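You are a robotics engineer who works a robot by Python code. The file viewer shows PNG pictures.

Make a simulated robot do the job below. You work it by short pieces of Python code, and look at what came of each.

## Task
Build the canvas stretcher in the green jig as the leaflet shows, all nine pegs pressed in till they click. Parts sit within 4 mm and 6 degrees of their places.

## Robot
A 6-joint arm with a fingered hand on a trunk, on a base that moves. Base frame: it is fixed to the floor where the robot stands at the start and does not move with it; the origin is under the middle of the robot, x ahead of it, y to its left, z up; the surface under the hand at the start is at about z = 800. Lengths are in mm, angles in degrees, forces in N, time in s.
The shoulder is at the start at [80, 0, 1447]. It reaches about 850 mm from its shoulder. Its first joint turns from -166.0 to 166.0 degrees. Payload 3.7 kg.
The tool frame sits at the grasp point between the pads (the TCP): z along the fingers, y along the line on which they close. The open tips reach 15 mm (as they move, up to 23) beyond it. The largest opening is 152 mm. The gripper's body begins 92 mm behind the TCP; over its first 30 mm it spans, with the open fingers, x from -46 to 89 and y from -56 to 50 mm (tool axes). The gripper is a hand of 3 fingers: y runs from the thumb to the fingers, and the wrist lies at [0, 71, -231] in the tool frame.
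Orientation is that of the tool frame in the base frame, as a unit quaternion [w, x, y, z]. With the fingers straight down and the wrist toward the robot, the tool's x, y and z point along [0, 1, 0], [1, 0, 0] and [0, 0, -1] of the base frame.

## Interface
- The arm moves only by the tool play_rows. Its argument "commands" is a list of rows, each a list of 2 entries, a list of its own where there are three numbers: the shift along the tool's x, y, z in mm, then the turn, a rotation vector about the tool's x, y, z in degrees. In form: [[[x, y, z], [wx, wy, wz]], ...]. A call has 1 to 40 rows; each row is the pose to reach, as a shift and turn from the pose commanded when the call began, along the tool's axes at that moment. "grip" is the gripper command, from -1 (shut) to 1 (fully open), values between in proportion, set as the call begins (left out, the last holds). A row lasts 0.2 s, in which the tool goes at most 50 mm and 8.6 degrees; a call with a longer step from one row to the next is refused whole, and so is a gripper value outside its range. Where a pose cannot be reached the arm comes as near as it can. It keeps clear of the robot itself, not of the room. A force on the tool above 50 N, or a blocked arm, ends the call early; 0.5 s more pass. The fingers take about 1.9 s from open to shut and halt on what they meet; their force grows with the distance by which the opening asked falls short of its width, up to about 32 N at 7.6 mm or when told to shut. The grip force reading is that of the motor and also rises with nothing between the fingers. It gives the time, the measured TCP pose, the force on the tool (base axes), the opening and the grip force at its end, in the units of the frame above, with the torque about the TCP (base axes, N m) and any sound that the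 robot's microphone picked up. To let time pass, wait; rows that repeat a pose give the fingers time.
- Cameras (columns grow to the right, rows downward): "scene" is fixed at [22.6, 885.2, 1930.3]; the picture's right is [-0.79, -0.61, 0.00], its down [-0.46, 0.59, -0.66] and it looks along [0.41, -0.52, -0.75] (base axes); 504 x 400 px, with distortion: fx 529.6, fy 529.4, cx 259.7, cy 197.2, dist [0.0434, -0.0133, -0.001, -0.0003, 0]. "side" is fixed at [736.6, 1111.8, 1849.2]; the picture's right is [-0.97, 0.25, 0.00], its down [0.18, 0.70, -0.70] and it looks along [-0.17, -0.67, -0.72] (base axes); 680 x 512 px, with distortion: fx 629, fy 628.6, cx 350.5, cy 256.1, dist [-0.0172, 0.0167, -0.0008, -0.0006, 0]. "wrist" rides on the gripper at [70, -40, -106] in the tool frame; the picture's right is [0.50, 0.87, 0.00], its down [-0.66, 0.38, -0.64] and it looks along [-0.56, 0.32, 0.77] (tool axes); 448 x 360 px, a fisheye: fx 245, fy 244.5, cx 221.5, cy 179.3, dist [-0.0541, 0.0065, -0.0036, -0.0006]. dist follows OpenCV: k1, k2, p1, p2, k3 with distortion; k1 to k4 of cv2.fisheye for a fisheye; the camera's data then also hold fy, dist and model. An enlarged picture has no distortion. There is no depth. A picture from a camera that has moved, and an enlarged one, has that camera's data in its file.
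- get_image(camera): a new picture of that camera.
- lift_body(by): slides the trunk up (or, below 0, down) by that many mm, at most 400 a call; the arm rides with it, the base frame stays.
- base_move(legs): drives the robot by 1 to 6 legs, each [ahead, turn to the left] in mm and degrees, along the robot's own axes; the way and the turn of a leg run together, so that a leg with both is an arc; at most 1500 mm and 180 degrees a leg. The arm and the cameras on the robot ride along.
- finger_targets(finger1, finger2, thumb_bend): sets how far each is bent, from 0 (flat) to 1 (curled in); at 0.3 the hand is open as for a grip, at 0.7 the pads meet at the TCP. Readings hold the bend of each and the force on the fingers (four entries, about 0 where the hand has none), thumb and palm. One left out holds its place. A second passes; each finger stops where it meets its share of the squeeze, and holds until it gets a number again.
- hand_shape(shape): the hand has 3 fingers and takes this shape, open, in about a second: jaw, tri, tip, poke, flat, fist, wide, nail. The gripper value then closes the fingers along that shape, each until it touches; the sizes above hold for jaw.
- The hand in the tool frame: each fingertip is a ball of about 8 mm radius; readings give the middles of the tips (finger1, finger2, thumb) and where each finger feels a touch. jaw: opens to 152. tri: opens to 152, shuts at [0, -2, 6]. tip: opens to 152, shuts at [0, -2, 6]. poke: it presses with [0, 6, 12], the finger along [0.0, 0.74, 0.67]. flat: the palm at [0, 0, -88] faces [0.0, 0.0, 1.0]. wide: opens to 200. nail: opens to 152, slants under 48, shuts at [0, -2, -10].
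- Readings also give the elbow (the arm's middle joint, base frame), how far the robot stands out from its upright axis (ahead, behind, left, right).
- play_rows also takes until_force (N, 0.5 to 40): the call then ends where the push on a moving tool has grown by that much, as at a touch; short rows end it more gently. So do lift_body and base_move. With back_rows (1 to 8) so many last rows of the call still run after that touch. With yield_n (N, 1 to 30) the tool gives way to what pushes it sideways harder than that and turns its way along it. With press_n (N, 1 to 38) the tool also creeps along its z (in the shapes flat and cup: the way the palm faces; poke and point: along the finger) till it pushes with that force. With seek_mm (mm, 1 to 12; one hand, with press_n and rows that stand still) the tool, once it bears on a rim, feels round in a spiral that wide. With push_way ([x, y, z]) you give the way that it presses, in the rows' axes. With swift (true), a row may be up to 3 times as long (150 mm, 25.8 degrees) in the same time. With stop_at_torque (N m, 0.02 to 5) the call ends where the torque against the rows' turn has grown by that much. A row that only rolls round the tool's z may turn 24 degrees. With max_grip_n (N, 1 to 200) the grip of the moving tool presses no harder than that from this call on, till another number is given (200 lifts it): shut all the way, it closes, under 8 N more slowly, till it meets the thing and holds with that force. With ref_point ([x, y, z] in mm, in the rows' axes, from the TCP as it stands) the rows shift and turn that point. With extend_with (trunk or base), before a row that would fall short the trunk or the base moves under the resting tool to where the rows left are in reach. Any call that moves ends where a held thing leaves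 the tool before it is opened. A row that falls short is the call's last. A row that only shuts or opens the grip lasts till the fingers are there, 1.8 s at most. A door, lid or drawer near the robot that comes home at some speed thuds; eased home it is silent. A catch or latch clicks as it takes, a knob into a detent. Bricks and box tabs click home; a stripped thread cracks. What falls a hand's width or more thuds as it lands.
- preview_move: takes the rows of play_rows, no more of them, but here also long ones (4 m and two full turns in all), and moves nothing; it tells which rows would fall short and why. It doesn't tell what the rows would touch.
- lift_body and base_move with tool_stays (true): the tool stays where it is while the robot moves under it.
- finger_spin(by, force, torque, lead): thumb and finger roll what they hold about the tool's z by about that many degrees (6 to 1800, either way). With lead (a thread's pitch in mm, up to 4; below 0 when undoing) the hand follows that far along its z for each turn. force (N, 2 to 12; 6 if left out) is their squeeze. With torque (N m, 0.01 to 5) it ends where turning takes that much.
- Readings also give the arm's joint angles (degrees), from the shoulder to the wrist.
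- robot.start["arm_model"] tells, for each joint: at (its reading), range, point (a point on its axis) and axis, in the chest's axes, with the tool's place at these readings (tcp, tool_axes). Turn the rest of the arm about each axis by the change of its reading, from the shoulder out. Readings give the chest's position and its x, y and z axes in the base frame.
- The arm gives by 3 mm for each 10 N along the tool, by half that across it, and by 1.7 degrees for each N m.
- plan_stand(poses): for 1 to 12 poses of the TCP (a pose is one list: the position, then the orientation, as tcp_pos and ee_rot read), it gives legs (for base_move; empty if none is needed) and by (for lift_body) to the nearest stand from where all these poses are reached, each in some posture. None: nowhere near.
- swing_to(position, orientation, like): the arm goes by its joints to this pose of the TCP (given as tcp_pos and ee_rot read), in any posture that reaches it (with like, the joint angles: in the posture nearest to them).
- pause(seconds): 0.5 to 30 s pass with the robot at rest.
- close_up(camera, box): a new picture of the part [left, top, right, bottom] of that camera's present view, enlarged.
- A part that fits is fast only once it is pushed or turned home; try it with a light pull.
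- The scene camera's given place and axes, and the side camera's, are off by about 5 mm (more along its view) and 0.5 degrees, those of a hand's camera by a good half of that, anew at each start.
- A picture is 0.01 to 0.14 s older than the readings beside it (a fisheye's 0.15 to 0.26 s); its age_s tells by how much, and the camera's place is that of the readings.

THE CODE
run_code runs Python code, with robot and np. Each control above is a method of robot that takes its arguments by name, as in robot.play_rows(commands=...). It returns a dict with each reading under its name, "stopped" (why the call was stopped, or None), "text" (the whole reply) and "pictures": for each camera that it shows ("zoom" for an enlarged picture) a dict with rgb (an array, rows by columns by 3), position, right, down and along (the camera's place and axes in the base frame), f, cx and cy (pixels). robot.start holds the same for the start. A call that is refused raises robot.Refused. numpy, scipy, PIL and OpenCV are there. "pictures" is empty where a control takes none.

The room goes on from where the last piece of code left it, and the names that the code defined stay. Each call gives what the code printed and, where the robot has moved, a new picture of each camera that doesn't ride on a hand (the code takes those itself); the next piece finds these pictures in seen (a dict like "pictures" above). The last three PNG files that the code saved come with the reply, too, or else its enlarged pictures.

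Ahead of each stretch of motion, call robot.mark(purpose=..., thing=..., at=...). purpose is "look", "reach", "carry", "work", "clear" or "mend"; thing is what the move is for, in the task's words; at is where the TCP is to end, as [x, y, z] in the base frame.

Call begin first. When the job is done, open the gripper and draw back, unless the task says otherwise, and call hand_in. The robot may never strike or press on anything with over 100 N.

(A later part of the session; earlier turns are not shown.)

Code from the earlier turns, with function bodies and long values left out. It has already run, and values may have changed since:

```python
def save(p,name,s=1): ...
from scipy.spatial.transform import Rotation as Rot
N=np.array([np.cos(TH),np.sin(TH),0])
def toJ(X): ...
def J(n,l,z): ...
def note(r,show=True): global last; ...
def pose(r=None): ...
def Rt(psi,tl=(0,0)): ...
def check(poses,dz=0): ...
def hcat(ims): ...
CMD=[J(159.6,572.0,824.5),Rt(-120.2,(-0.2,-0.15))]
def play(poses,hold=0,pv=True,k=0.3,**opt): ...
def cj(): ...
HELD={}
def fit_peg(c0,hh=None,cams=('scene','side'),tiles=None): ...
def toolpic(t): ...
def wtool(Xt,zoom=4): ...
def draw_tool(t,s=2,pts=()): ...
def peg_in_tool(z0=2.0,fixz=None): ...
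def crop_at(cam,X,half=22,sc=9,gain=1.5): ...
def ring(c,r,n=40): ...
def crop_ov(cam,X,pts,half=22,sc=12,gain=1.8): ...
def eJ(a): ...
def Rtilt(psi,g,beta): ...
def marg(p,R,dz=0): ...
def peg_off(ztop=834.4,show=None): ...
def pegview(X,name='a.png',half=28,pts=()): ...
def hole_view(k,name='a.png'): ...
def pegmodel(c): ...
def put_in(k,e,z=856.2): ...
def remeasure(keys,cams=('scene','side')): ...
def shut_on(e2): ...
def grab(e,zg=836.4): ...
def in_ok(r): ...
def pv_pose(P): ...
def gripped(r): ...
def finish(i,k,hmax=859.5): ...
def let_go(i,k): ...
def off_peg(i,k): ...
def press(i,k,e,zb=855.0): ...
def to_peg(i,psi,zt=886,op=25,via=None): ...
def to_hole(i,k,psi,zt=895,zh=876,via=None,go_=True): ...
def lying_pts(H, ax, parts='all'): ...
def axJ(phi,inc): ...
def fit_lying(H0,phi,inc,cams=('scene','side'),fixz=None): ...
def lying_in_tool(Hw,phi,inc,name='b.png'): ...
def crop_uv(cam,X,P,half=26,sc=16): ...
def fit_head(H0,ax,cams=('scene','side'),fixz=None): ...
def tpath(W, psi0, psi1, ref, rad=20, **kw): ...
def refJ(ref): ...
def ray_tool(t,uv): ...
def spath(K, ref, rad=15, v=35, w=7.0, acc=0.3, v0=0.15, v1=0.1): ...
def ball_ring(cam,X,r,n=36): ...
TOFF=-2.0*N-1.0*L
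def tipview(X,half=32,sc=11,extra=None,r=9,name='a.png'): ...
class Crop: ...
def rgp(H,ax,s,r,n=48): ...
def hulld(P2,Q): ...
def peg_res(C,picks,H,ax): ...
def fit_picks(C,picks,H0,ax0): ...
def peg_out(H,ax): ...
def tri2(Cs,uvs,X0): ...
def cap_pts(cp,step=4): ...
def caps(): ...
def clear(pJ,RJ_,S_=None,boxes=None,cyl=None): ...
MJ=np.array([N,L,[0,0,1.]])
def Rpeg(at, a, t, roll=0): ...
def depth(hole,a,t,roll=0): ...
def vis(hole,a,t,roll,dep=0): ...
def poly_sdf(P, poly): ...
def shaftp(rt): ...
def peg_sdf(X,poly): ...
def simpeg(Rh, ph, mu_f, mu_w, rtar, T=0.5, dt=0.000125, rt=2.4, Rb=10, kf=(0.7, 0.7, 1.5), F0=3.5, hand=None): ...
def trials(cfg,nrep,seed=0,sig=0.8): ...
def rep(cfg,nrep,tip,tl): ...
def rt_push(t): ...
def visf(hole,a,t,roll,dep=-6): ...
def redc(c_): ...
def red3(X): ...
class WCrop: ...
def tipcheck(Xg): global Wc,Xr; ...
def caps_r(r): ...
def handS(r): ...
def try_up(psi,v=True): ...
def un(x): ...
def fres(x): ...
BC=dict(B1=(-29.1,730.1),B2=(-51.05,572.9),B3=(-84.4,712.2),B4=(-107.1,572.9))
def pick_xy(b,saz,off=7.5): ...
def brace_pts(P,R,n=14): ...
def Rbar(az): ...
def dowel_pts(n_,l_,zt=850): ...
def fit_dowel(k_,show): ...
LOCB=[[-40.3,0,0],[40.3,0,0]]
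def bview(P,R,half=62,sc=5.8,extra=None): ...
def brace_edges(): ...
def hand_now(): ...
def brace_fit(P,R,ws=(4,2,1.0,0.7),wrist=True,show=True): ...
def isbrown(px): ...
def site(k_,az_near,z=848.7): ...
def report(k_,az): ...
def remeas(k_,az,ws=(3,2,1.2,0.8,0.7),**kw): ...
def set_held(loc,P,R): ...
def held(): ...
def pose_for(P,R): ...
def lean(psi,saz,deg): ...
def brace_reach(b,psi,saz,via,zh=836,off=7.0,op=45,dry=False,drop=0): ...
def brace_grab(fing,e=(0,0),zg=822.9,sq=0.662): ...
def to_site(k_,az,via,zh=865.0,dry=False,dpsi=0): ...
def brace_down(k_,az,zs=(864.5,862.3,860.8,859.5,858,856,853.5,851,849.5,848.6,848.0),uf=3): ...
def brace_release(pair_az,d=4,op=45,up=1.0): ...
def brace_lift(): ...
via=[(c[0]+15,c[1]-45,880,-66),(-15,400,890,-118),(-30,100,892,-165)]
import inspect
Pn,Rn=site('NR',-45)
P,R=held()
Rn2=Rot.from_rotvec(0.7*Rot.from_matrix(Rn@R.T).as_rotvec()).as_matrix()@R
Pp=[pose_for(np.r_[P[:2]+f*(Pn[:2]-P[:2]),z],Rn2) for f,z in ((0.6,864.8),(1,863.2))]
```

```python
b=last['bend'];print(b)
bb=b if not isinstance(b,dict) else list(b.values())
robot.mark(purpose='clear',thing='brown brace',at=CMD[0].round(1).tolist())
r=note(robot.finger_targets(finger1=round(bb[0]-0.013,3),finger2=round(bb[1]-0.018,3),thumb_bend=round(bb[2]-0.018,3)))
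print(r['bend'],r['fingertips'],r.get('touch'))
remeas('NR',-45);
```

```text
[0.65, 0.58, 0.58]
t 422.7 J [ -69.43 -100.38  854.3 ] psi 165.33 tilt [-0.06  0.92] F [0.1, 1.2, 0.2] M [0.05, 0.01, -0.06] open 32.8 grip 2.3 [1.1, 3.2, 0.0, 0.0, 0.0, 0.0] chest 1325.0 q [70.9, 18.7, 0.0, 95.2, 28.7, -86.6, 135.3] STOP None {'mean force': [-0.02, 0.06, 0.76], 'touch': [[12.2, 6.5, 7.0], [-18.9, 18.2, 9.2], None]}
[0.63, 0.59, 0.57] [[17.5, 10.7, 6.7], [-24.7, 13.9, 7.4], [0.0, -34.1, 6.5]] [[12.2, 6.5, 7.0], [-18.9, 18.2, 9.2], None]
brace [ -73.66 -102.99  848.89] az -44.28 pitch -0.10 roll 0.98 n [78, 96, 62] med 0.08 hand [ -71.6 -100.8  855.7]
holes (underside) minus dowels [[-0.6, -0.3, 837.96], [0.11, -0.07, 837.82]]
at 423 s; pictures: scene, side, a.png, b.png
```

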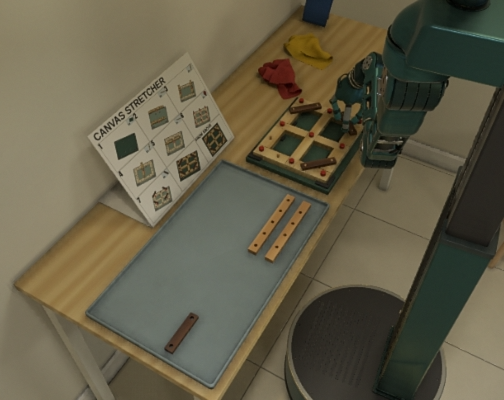

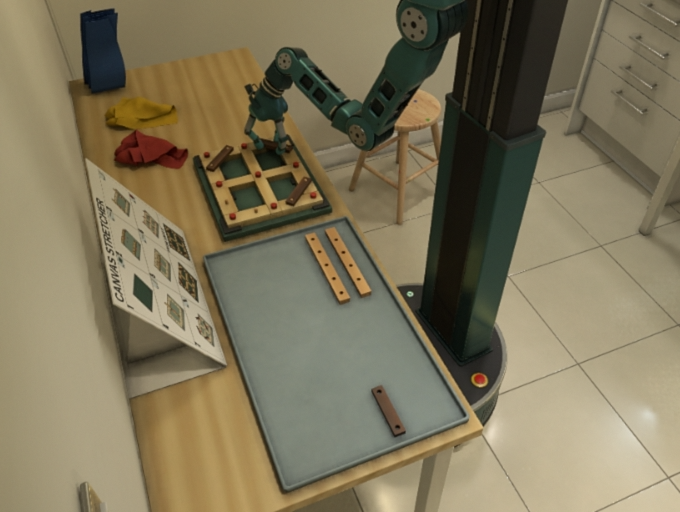

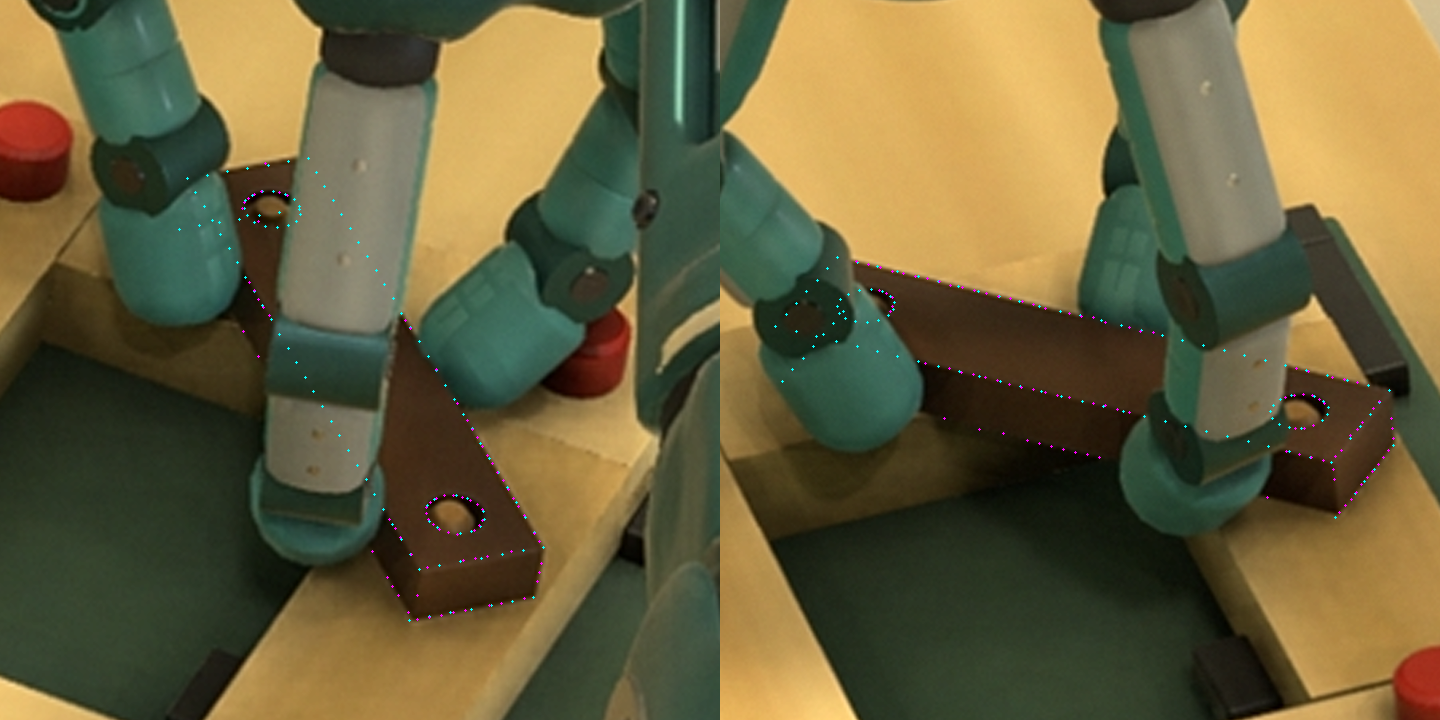

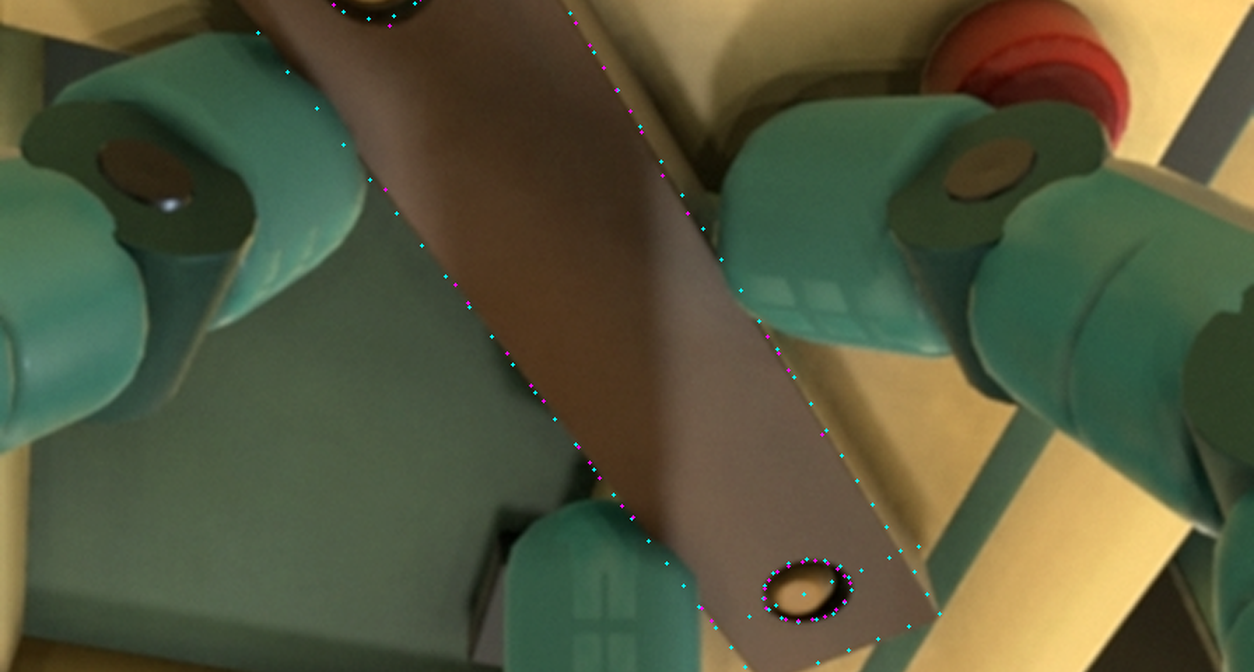

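```python
r=note(robot.finger_targets(finger1=0.625,finger2=0.53,thumb_bend=0.545))
print(r['bend'],r['fingertips'],r.get('touch'))
print(r['text'][-900:])
```

```text
t 423.8 J [ -70.79 -100.7   856.3 ] psi 165.33 tilt [0.13 1.05] F [-1.0, 1.4, 4.9] M [0.17, 0.09, 0.01] open 38.7 grip 2.2 [0.0, 4.5, 0.1, 0.0, 0.0, 0.0] chest 1325.0 q [70.9, 18.8, 0.0, 95.1, 28.7, -86.9, 135.4] STOP None {'mean force': [-0.05, 0.51, 1.99], 'touch': [None, [-34.0, 21.4, 17.8], None]}
[0.62, 0.53, 0.54] [[20.0, 10.8, 7.0], [-34.6, 20.0, 9.0], [0.0, -39.0, 7.0]] [None, [-34.0, 21.4, 17.8], None]
time: 423.8
tcp_pos: [584.5, -293.9, 856.3]
ee_rot: [-0.007, -0.664, 0.748, 0.006]
contact_force: [-1.0, 1.4, 4.9]
mean force: [-0.05, 0.51, 1.99]
moment: [0.17, 0.09, 0.01]
opening: 38.7
finger_force: 2.2
shape: fingers
bend: [0.62, 0.53, 0.54]
finger forces: [0.0, 4.5, 0.1, 0.0, 0.0, 0.0]
fingertips: [[20.0, 10.8, 7.0], [-34.6, 20.0, 9.0], [0.0, -39.0, 7.0]]
touch: [-, [-34.0, 21.4, 17.8], -]
joint angles: [70.9, 18.8, 0.0, 95.1, 28.7, -86.9, 135.4]
elbow: [383.7, -73.5, 1012.5]
trunk travel left (down, up): [-685.0, 155.0]
robot x, y, heading: [223.7, 26.9, 14.0]
stands out: [348.0, 268.0, 304.0, 507.0]
chest position: [224.2, 27.1, 1325.0]
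chest axes: [[0.97, 0.2432, 0.0003], [-0.2432, 0.97, -0.0006], [-0.0005, 0.0005, 1.0]]
at 424 s; pictures: scene, side
```

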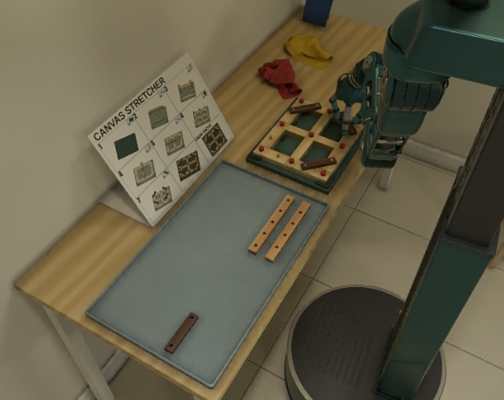

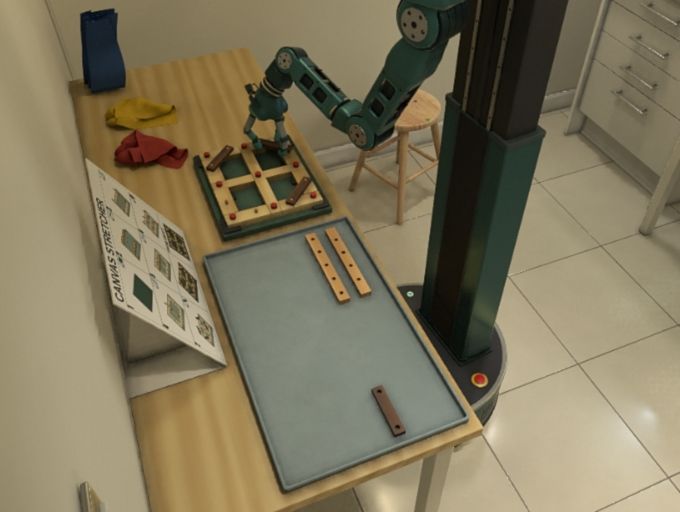

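```python
print(BC)
print([ (j['range']) for j in robot.start['arm_model']['joints']] if 'joints' in robot.start['arm_model'] else robot.start['arm_model'])
for dz in (0,46,125):
    print('dz',dz)
    print(' FL',{ps:check([(J(72,102,857),Rt(ps))],dz)[0] for ps in (-15,-45,-75,-105,-135,-165,-180,-190,-195,-200,-255,-315)})
    print(' B1',{ps:check([(J(-33,730,823),Rt(ps))],dz)[0] for ps in (120,60,0,-30,-60,-90,-120,-150,-180)})
```

```text
{'B1': (-29.1, 730.1), 'B2': (-51.05, 572.9), 'B3': (-84.4, 712.2), 'B4': (-107.1, 572.9)}
{'at': [14.33, 48.89, 0.0, 27.52, -10.12, -115.17, -15.41], 'range': [[-164.0, 164.0], [-66.0, 124.0], [0.0, 0.0], [2.0, 147.0], [-164.0, 164.0], [-115.0, 55.0], [-172.0, 172.0]], 'point': [[79.9, 0.1, 98.3], [79.9, 0.1, 0.1], [154.7, -19.0, -67.3], [351.4, -69.3, -197.9], [422.3, -87.4, -251.7], [589.9, -130.2, -293.5], [544.9, -130.2, -347.1]], 'axis': [[0.0, 0.0, -1.0], [-0.2475, -0.9689, 0.0], [0.0, 0.0, 0.0], [-0.2475, -0.9689, 0.0], [0.9417, -0.2406, -0.235], [-0.2036, -0.964, 0.1708], [-0.6427, 0.0, -0.7661]], 'slides': [False, False, False, False, False, False, False], 'tcp': [519.2, -130.2, -524.1], 'tool_axes': [[0.0, 1.0, 0.0], [1.0, 0.0, 0.0001], [0.0001, 0.0, -1.0]]}
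dz 0
 FL {-15: -27.4, -45: -25.9, -75: -16.5, -105: -2.6, -135: 13.2, -165: 27.7, -180: 18.2, -190: 7.9, -195: 2.5, -200: -2.9, -255: 23.0, -315: -7.8}
 B1 {120: -99, 60: -99, 0: -99, -30: 3.5, -60: 19.6, -90: 30.7, -120: -6.9, -150: 28.8, -180: 20.4}
dz 46
 FL {-15: -17.6, -45: -16.4, -75: -8.6, -105: 4.4, -135: 20.4, -165: 36.1, -180: 21.4, -190: 9.9, -195: 3.9, -200: -2.2, -255: 30.9, -315: -0.7}
 B1 {120: -99, 60: -99, 0: -99, -30: -99, -60: 7.9, -90: 19.9, -120: -6.8, -150: 20.4, -180: 8.7}
dz 125
 FL {-15: 1.2, -45: 2.4, -75: 9.3, -105: 18.7, -135: 33.9, -165: 46.3, -180: 28.1, -190: 14.2, -195: 6.9, -200: -0.7, -255: 43.5, -315: 14.6}
 B1 {120: -99, 60: -99, 0: -99, -30: -99, -60: -99, -90: -99, -120: -5.6, -150: -99, -180: -99}
at 424 s; pictures: none, as the robot has not moved
```

```python
c=cj();R=CMD[1].copy()
Pp=[(J(c[0],c[1],z),R) for z in (c[2]+4,c[2]+13,c[2]+22)]
robot.mark(purpose='clear',thing='brown brace',at=Pp[-1][0].round(1).tolist())
r=play(Pp,k=0.3);print(r.get('touch'))
P3,R3=brace_fit(*site('NR',-45),wrist=False)
c=cj();print(c)
via=[(c[0]+10,c[1]+40,892,-190),(-25,130,895,-160),(-15,400,892,-112)]
Pp=brace_reach('B1',-60,0,via,dry=True)
HS=hand_now();print([round(clear(toJ(q+TOFF),MJ@Rq,HS)[0],1) for q,Rq in Pp])
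```

```text
t 424.9 J [-70.35 -99.75 878.  ] psi 165.33 tilt [-0.13  1.02] F [0.4, 0.3, 0.1] M [0.01, 0.02, 0.0] open 38.8 grip 0.0 [0.0, 0.0, 0.0, 0.0, 0.0, 0.1] chest 1325.0 q [70.9, 19.7, 0.0, 98.6, 28.6, -90.5, 137.3] STOP None {"joints allow a turn about the tool's z of": [30.0, -50.0]}
   err [-0.83  1.33  1.7 ]
None
brace [ -72.99 -103.62  848.78] az -43.35 pitch 0.02 roll 1.17 n [82, 107] med 0.1 hand [ -72.1 -101.2  877.4]
[ -69.77590558 -100.67531141  876.81        165.33363676]
24 [23.1, 20.5, 17.4, 14.9, 13.0, 11.8, 11.1, 10.5, 10.4, 10.7, 11.3, 12.0, 12.7, 13.6, 14.9, 16.2, 17.6, 19.1, 20.8, 22.7, 25.2, 28.8, 24.9, 22.4]
True
[np.float64(22.6), np.float64(28.4), np.float64(30.7), np.float64(27.6), np.float64(29.0), np.float64(27.1), np.float64(29.1), np.float64(30.8), np.float64(42.7), np.float64(55.8), np.float64(55.4), np.float64(54.9), np.float64(54.4), np.float64(53.3), np.float64(51.1), np.float64(51.8), np.float64(59.6), np.float64(57.1), np.float64(54.6), np.float64(52.2), np.float64(49.7), np.float64(40.1), np.float64(21.1), np.float64(11.2)]
at 425 s; pictures: scene, side, a.png
```

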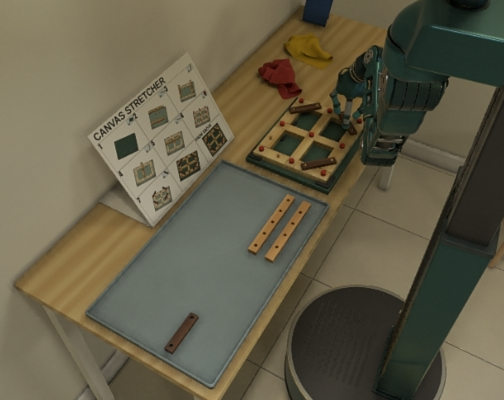

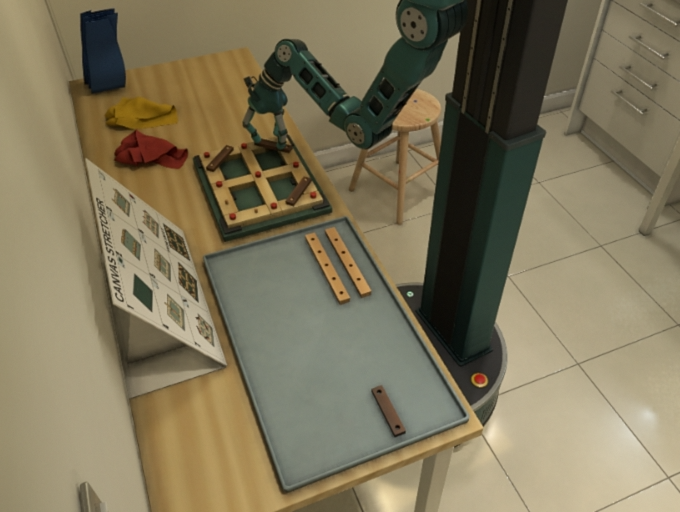

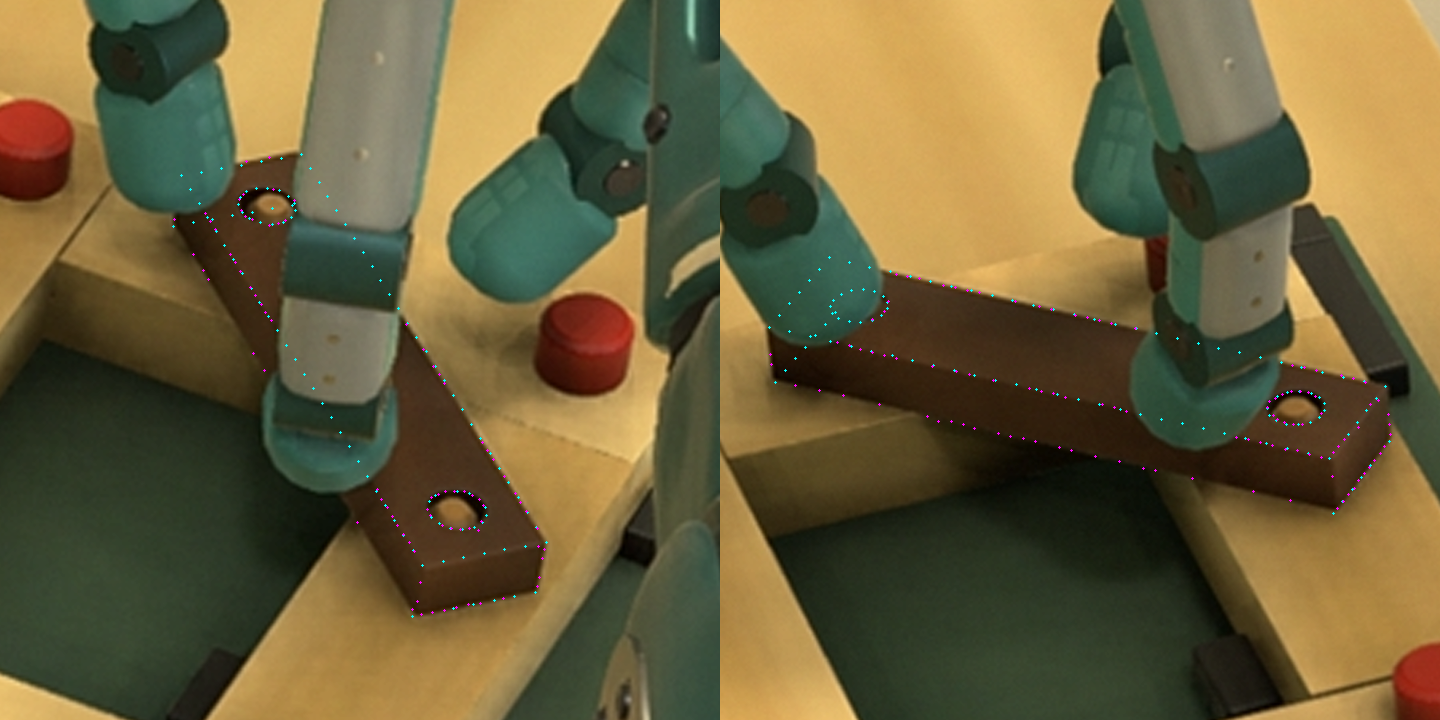

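```python
Pb,Rb=brace_fit(J(*BC['B1'],816.4),Rbar(90),wrist=False)
if np.linalg.norm(toJ(Pb)[:2]-BC['B1'])<2.5:
    r=brace_reach('B1',-60,0,via)
```

```text
brace [-28.99 730.23 816.27] az 90.02 pitch -0.22 roll 1.08 n [132, 83] med 0.05 hand [ -72.1 -101.2  877.4]
24 [23.1, 20.5, 17.4, 14.9, 13.0, 11.8, 11.1, 10.5, 10.4, 10.7, 11.3, 12.0, 12.7, 13.6, 14.9, 16.2, 17.6, 19.1, 20.8, 22.7, 25.2, 28.8, 24.9, 22.4]
t 430.1 J [-32.99 731.35 832.1 ] psi -59.94 tilt [-0.38  0.16] F [0.0, 0.0, 0.0] M [0.0, 0.0, -0.03] open 43.7 grip 0.0 [0.0, 0.0, 0.1, 0.0, 0.0, 0.0] chest 1325.0 q [-46.1, 37.6, 0.0, 57.5, 37.1, -80.2, 110.8] STOP None {"joints allow a turn about the tool's z of": [50.0, -40.0]}
   err [ 1.11  0.25 -3.9 ]
[[26.8, 16.5, 7.6], [-26.9, 14.9, 6.6], [-0.1, -31.0, 6.3]] [[-3.5, 729.4, 824.4], [-50.8, 703.9, 825.7], [-50.6, 757.1, 825.7]]
at 430 s; pictures: scene, side, a.png, b.png
```

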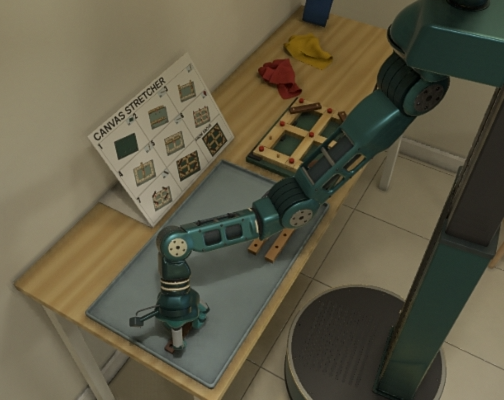

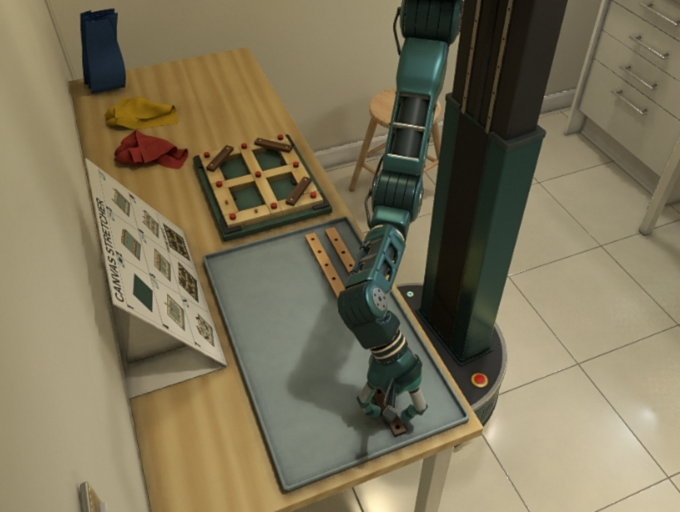

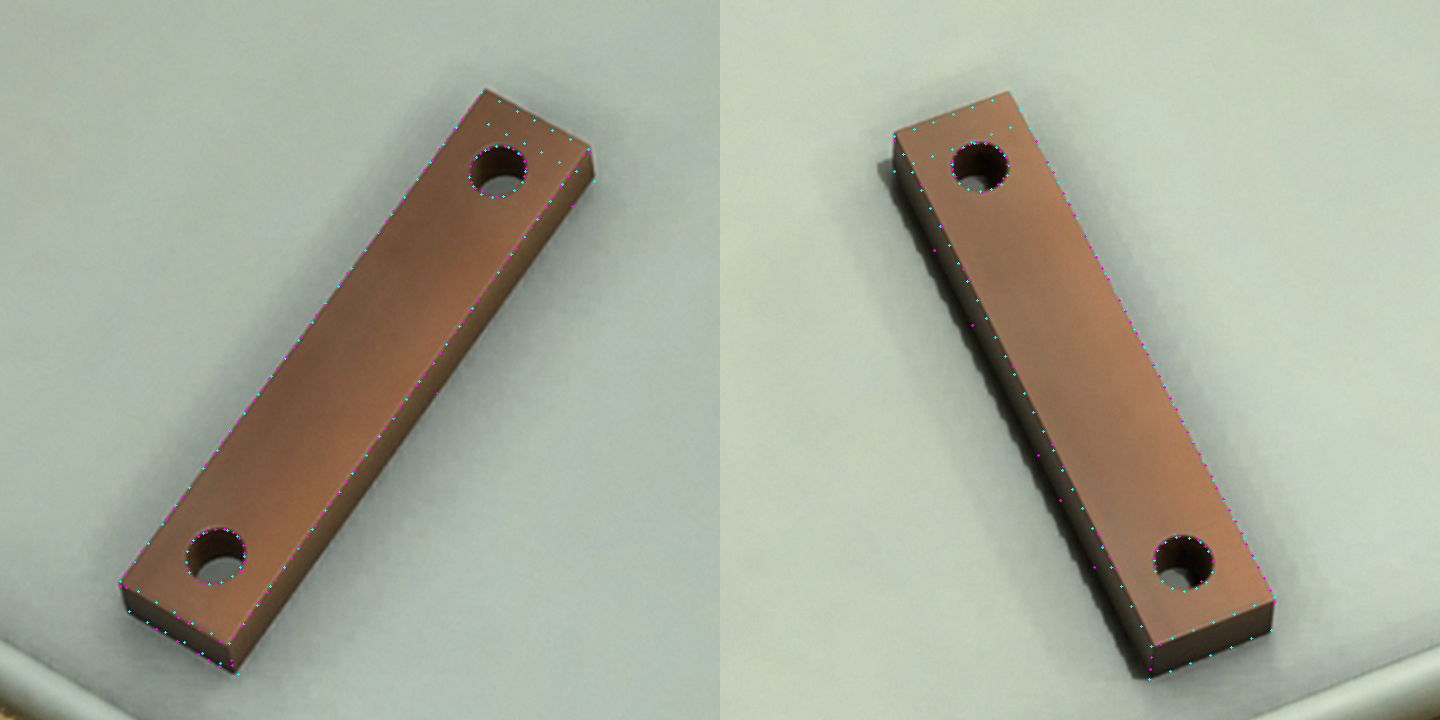

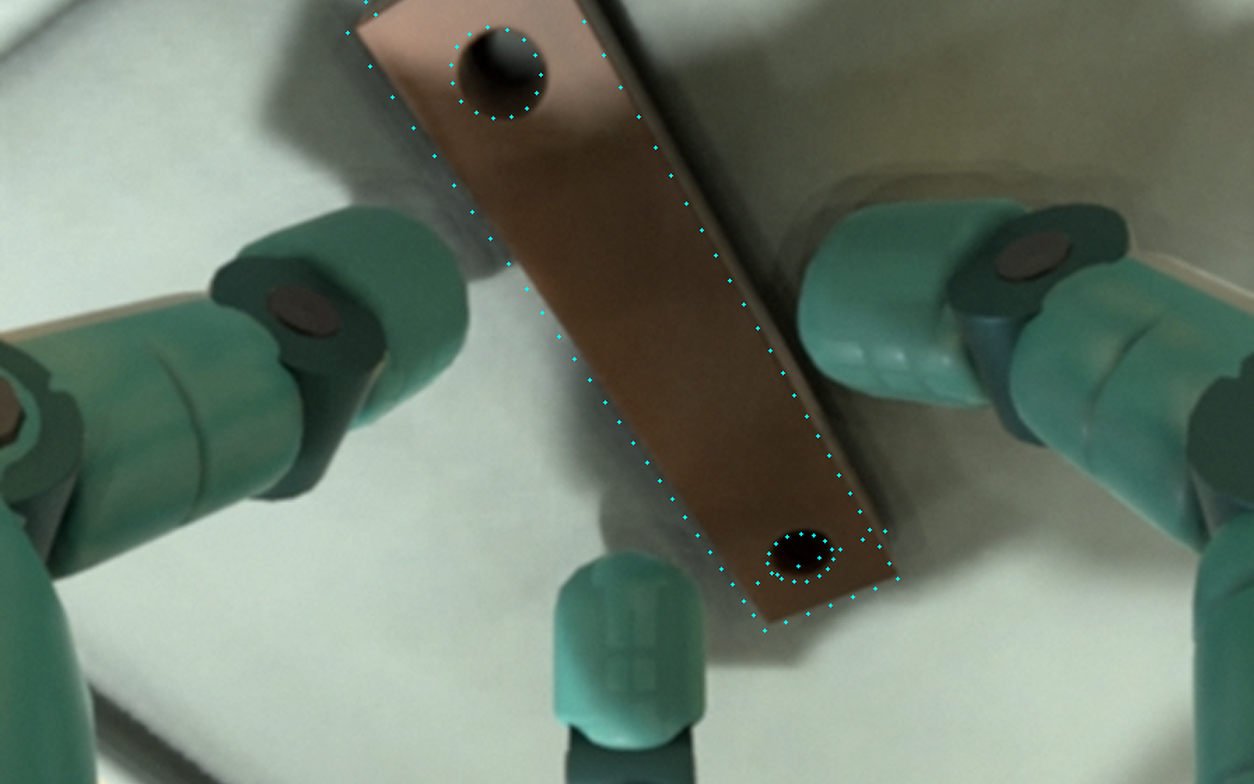

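```python
print(cj())
Pb2,Rb2=brace_fit(Pb,Rb,ws=(4,3,2,1.2,0.8,0.7))
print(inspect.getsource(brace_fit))
```

```text
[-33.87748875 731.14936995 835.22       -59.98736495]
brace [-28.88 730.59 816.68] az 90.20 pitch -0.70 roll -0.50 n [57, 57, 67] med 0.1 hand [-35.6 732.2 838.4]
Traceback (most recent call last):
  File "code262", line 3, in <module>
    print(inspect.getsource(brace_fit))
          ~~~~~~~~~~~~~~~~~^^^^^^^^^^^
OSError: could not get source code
at 430 s; pictures: a.png, b.png
```

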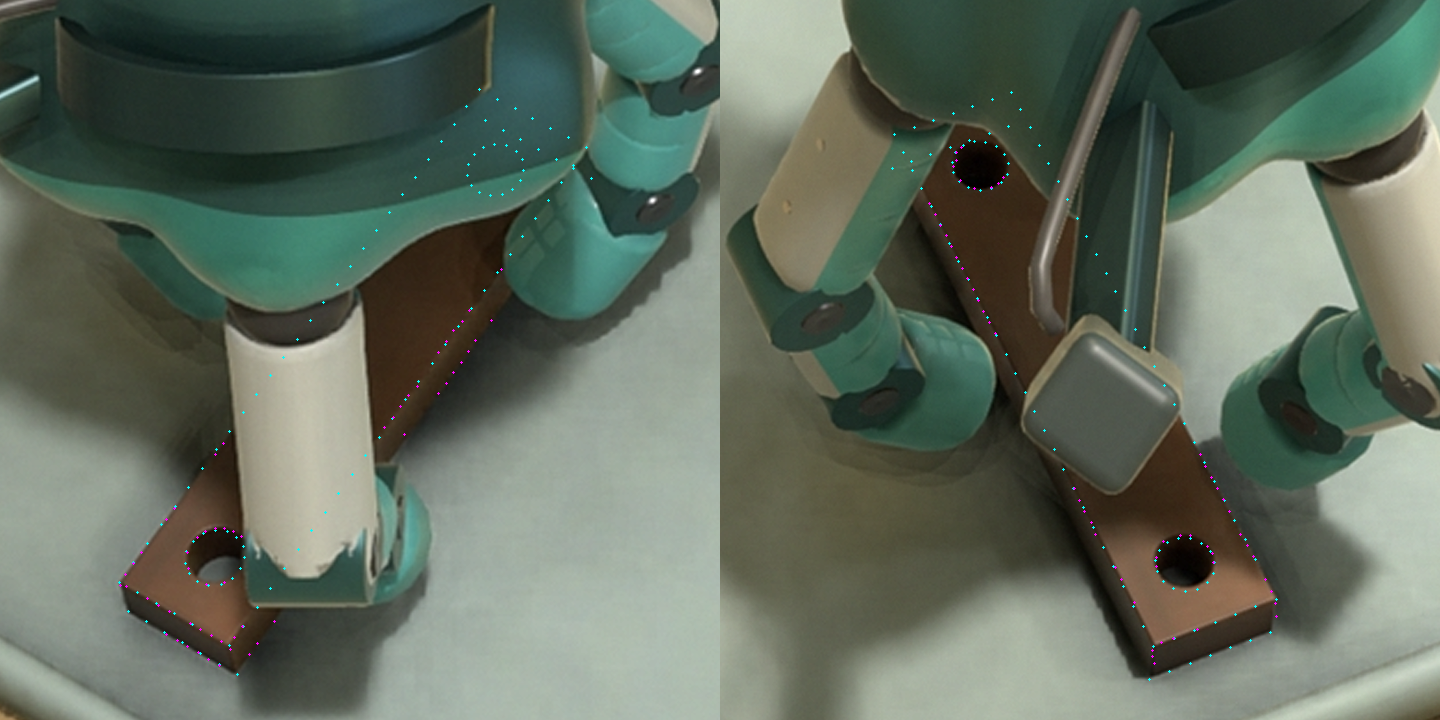

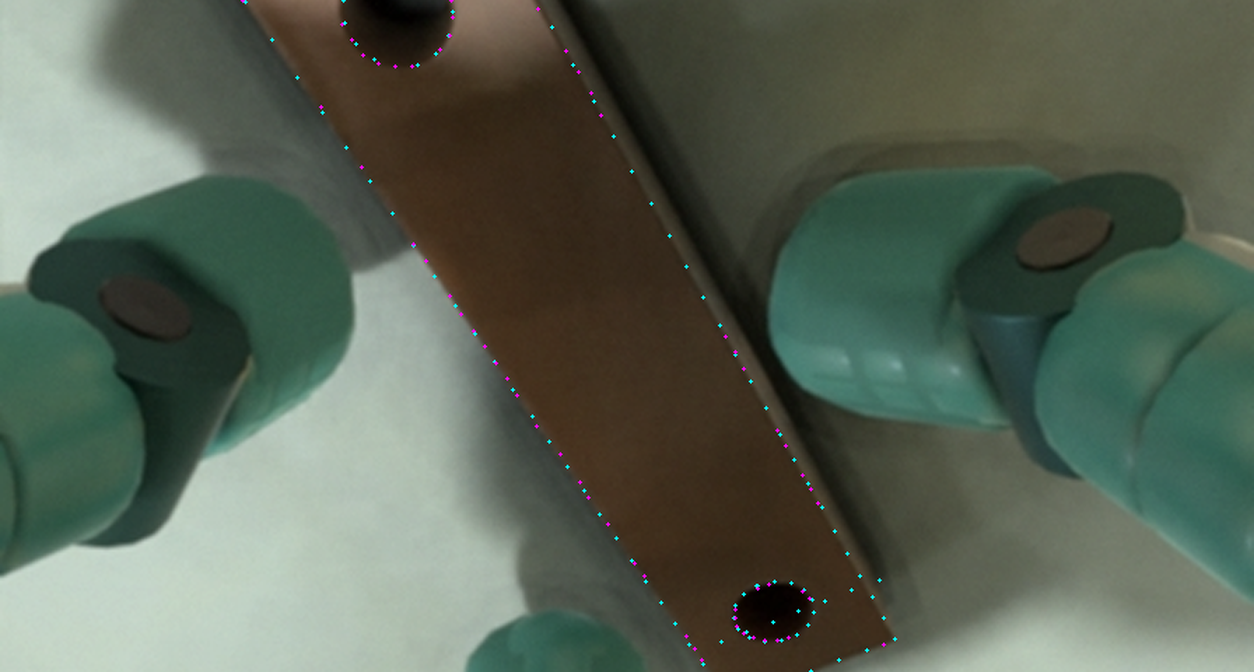

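```python
r=robot.get_image(camera='wrist');print({k:v for k,v in r.items() if k not in('pictures','text')});print(r['text'][:600])
if 'tcp_pos' in r: print(toJ(np.array(r['tcp_pos'])))
```

```text
{'stopped': None, 'taken': ''}
taken
at 430 s; pictures: none, as the robot has not moved
```

```python
ft=np.array(last['fingertips'])
for nm,p in (('a.png',pose()[0]),('b.png',J(cj()[0],cj()[1],837.0))):
    T=p+TOFF+ft@CMD[1].T
    ims=[crop_ov(c,J(-35,730,825),np.vstack([ball_ring(c,t,9) for t in T]),half=32,sc=11) for c in ('scene','side')]
    save(hcat(ims),nm)
```

```text
at 430 s; pictures: a.png, b.png
```

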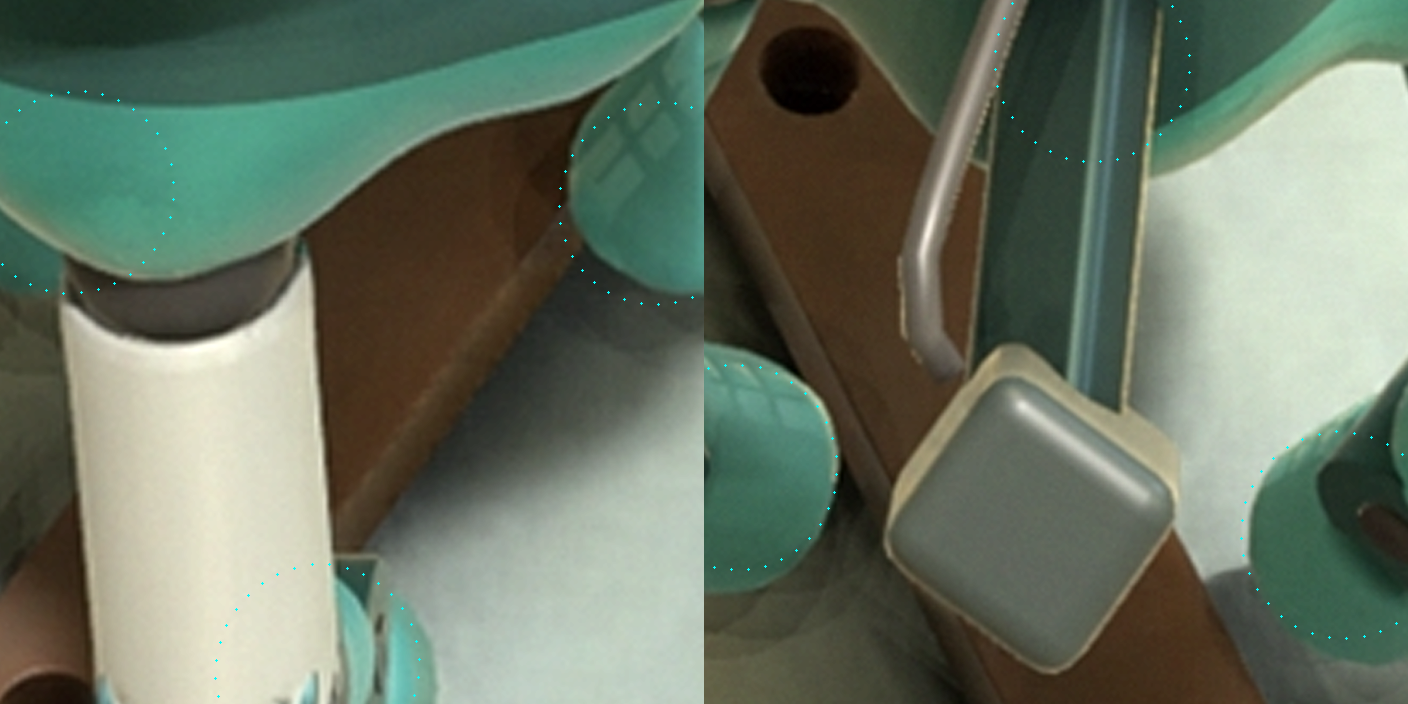

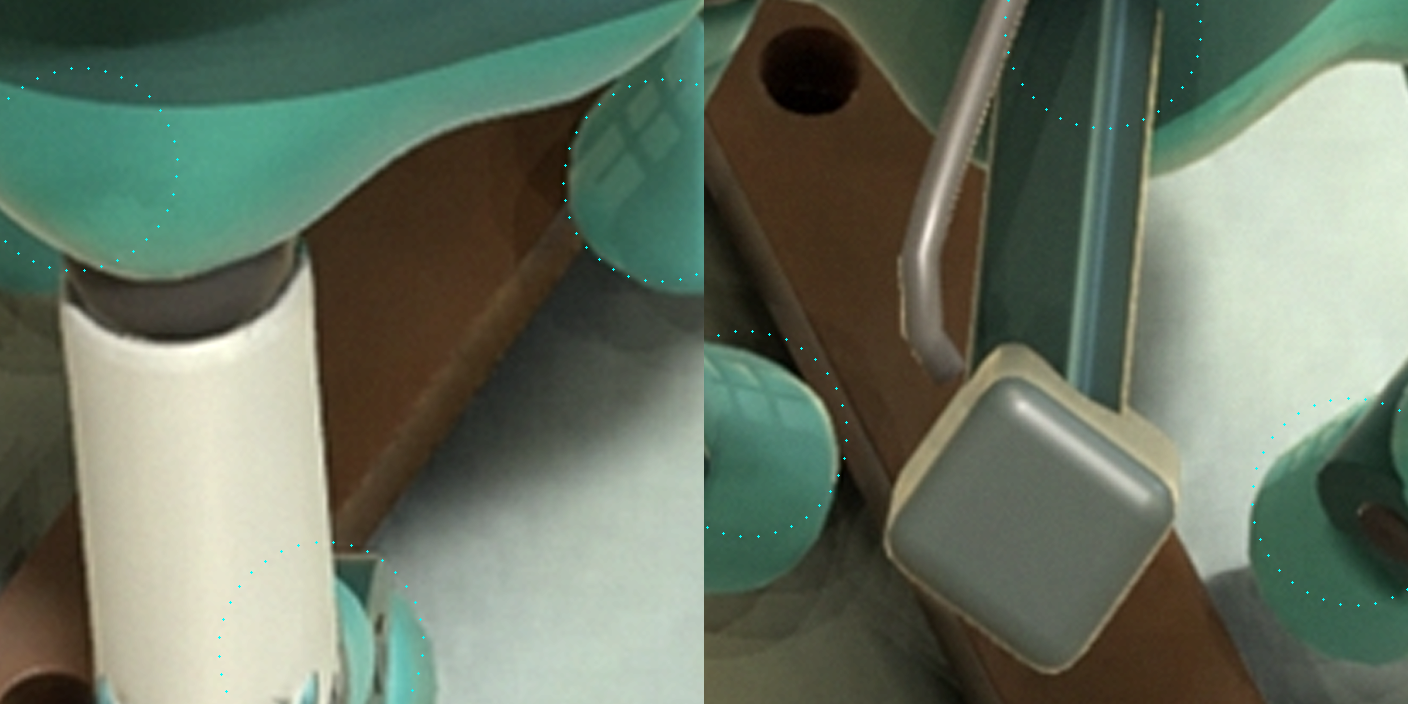

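```python
c=cj();CMD[0]=J(-33.3,c[1],832.7);c=cj();R=CMD[1].copy()
Pp=[(J(c[0]-0.7*f,c[1]-0.3*f,z),R) for f,z in ((0.7,830.5),(1,827.5),(1,824.8),(1,822.8))]
robot.mark(purpose='reach',thing='brown brace',at=Pp[-1][0].round(1).tolist())
r=play(Pp,until_force=3,k=0);print(r['fingertips'],r.get('touch'))
if 820.8<r['tcp_pos'][2]<823.8 and max(r['finger forces'])<1.5:
    r=note(robot.finger_targets(finger1=0.659));print(r['bend'],r['fingertips'],r.get('touch'))
P,R=brace_fit(Pb,Rb,ws=(4,3,2,1.2,0.8,0.7));set_held(LOCB,P,R);print(HELD['P'])
```

```text
t 431.2 J [-35.69 731.52 825.  ] psi -60.05 tilt [-0.25  0.07] F [0.9, -0.5, -0.7] M [0.0, -0.03, 0.01] open 43.7 grip 0.0 [0.0, 0.0, 0.1, 0.0, 0.1, 0.1] chest 1325.0 q [-46.2, 37.4, 0.0, 55.9, 37.2, -78.7, 109.8] STOP None {"joints allow a turn about the tool's z of": [50.0, -30.0]}
   err [-1.69  0.67  2.2 ]
[[26.8, 16.5, 7.6], [-26.9, 14.9, 6.6], [-0.1, -31.0, 6.3]] None
brace [-28.92 730.2  816.59] az 90.13 pitch -0.46 roll -0.34 n [46, 41, 80] med 0.08 hand [-37.2 730.7 827.5]
[6.31011169 3.23264423 6.20321158]
at 431 s; pictures: scene, side, a.png, b.png
```

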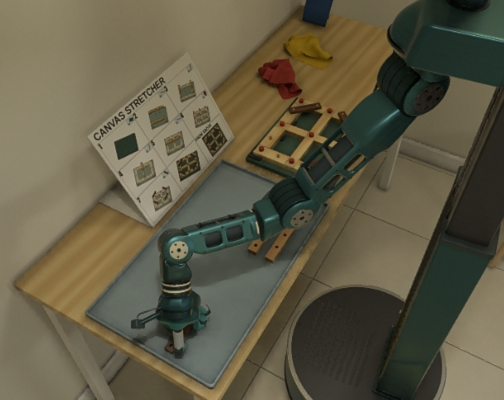

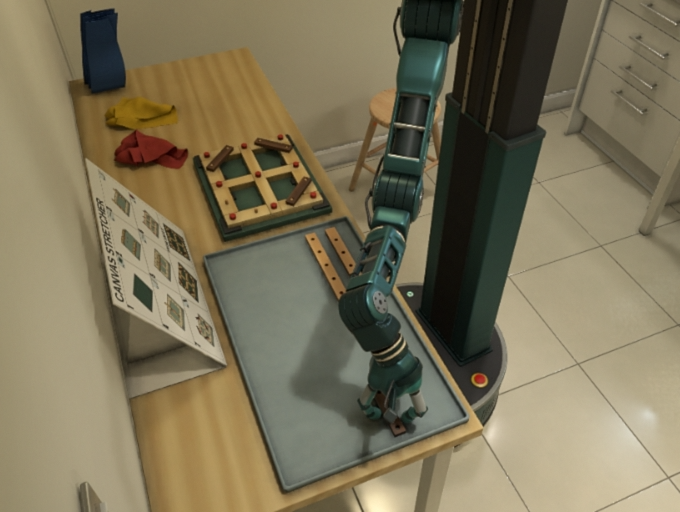

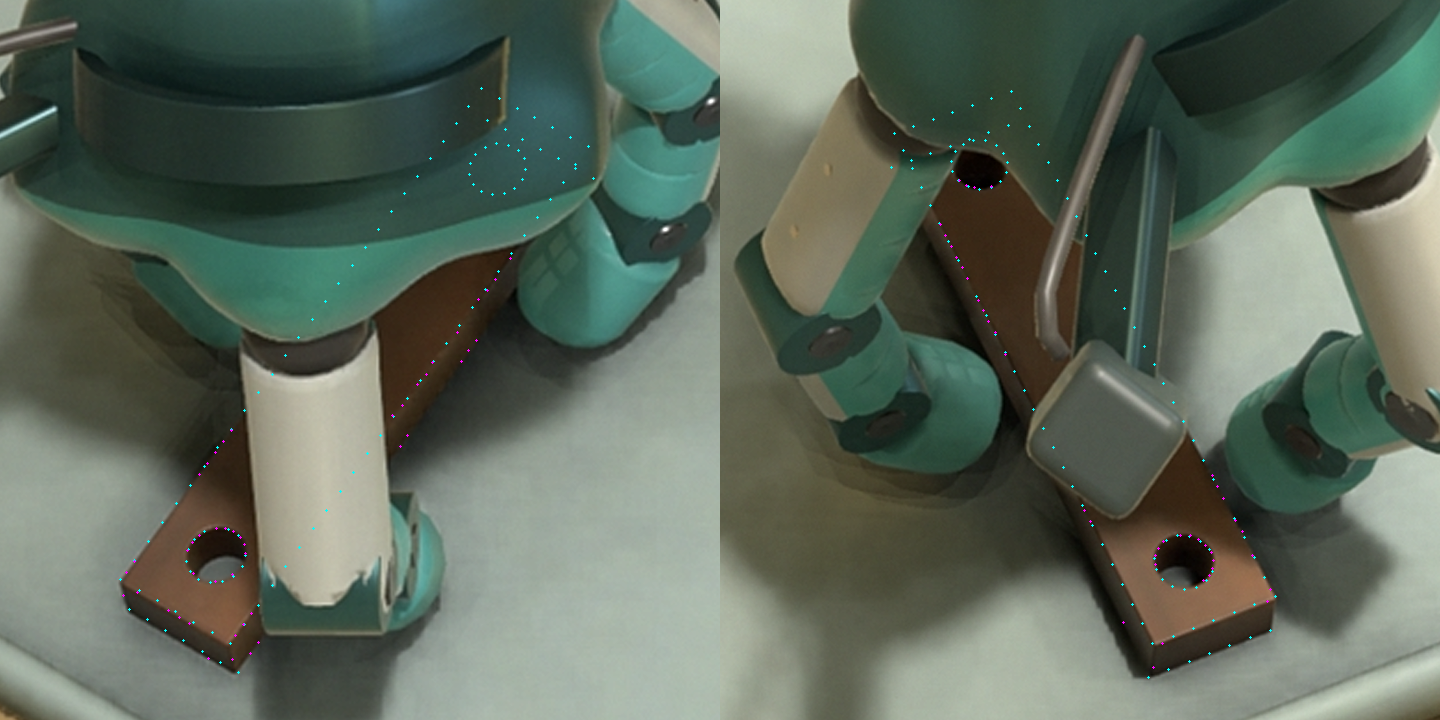

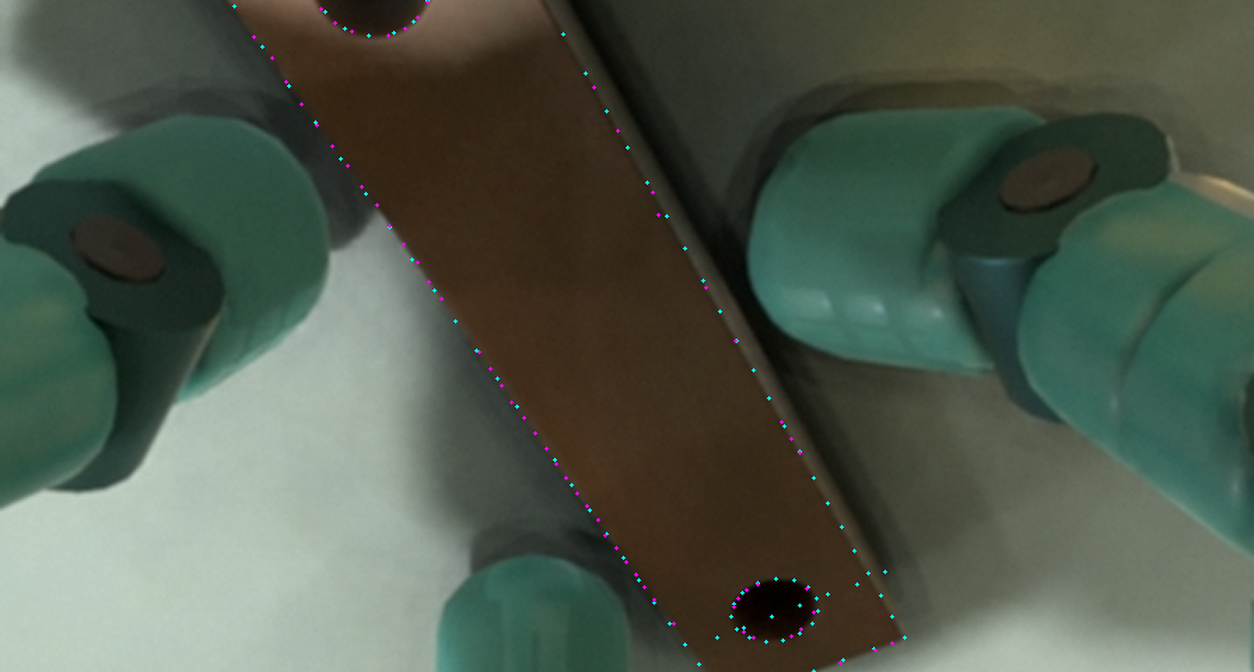

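```python
c=cj();CMD[0]=J(-35.0,c[1],825.2);c=cj();R=CMD[1].copy()
Pp=[(J(c[0]+0.7*f,c[1],z),R) for f,z in ((0.7,823.6),(1,822.6))]
robot.mark(purpose='reach',thing='brown brace',at=Pp[-1][0].round(1).tolist())
r=play(Pp,until_force=3,k=0);print(r['fingertips'],r.get('touch'))
if r['tcp_pos'][2]<824.3 and max(r['finger forces'])<3:
    r=note(robot.finger_targets(finger1=0.659));print(r['bend'],r['fingertips'],r.get('touch'))
P,R=brace_fit(Pb-1.5*N,Rb,ws=(4,3,2,1.2,0.8,0.7));set_held(LOCB,P,R);print(HELD['P'])
```

```text
t 432.1 J [-34.   730.58 823.1 ] psi -59.94 tilt [-0.25  0.07] F [0.0, -0.8, 1.0] M [0.0, -0.01, -0.01] open 43.9 grip 0.0 [1.1, 0.0, 0.0, 0.0, 0.4, 0.0] chest 1325.0 q [-46.1, 37.6, 0.0, 54.9, 37.4, -78.0, 109.1] STOP None {'touch': [[27.2, 15.0, 16.8], None, [2.1, -33.9, 16.6]], "joints allow a turn about the tool's z of": [50.0, -30.0]}
   err [ 0.3  -0.27  0.5 ]
[[27.4, 15.6, 6.3], [-26.9, 14.9, 6.6], [-0.1, -31.0, 6.3]] [[27.2, 15.0, 16.8], None, [2.1, -33.9, 16.6]]
t 433.0 J [-32.55 731.59 823.4 ] psi -60.05 tilt [-0.05 -0.36] F [1.3, 0.5, 3.5] M [0.02, -0.12, 0.02] open 31.1 grip 2.4 [4.7, 0.4, 0.1, 0.0, 0.3, 0.0] chest 1325.0 q [-46.1, 37.4, 0.0, 55.6, 37.1, -78.1, 109.3] STOP None {'mean force': [1.28, -0.12, 3.26], 'touch': [[17.2, 10.4, 16.6], [-19.8, 18.4, 6.2], [6.7, -27.2, 6.6]]}
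[0.62, 0.58, 0.58] [[19.4, 10.8, 8.0], [-26.8, 16.1, 6.1], [0.8, -30.8, 6.9]] [[17.2, 10.4, 16.6], [-19.8, 18.4, 6.2], [6.7, -27.2, 6.6]]
brace [-31.33 730.26 816.51] az 90.10 pitch -0.19 roll -1.72 n [48, 39, 89] med 0.09 hand [-35.2 730.5 824.2]
[4.51945869 2.12694105 6.08389458]
at 433 s; pictures: scene, side, a.png, b.png
```

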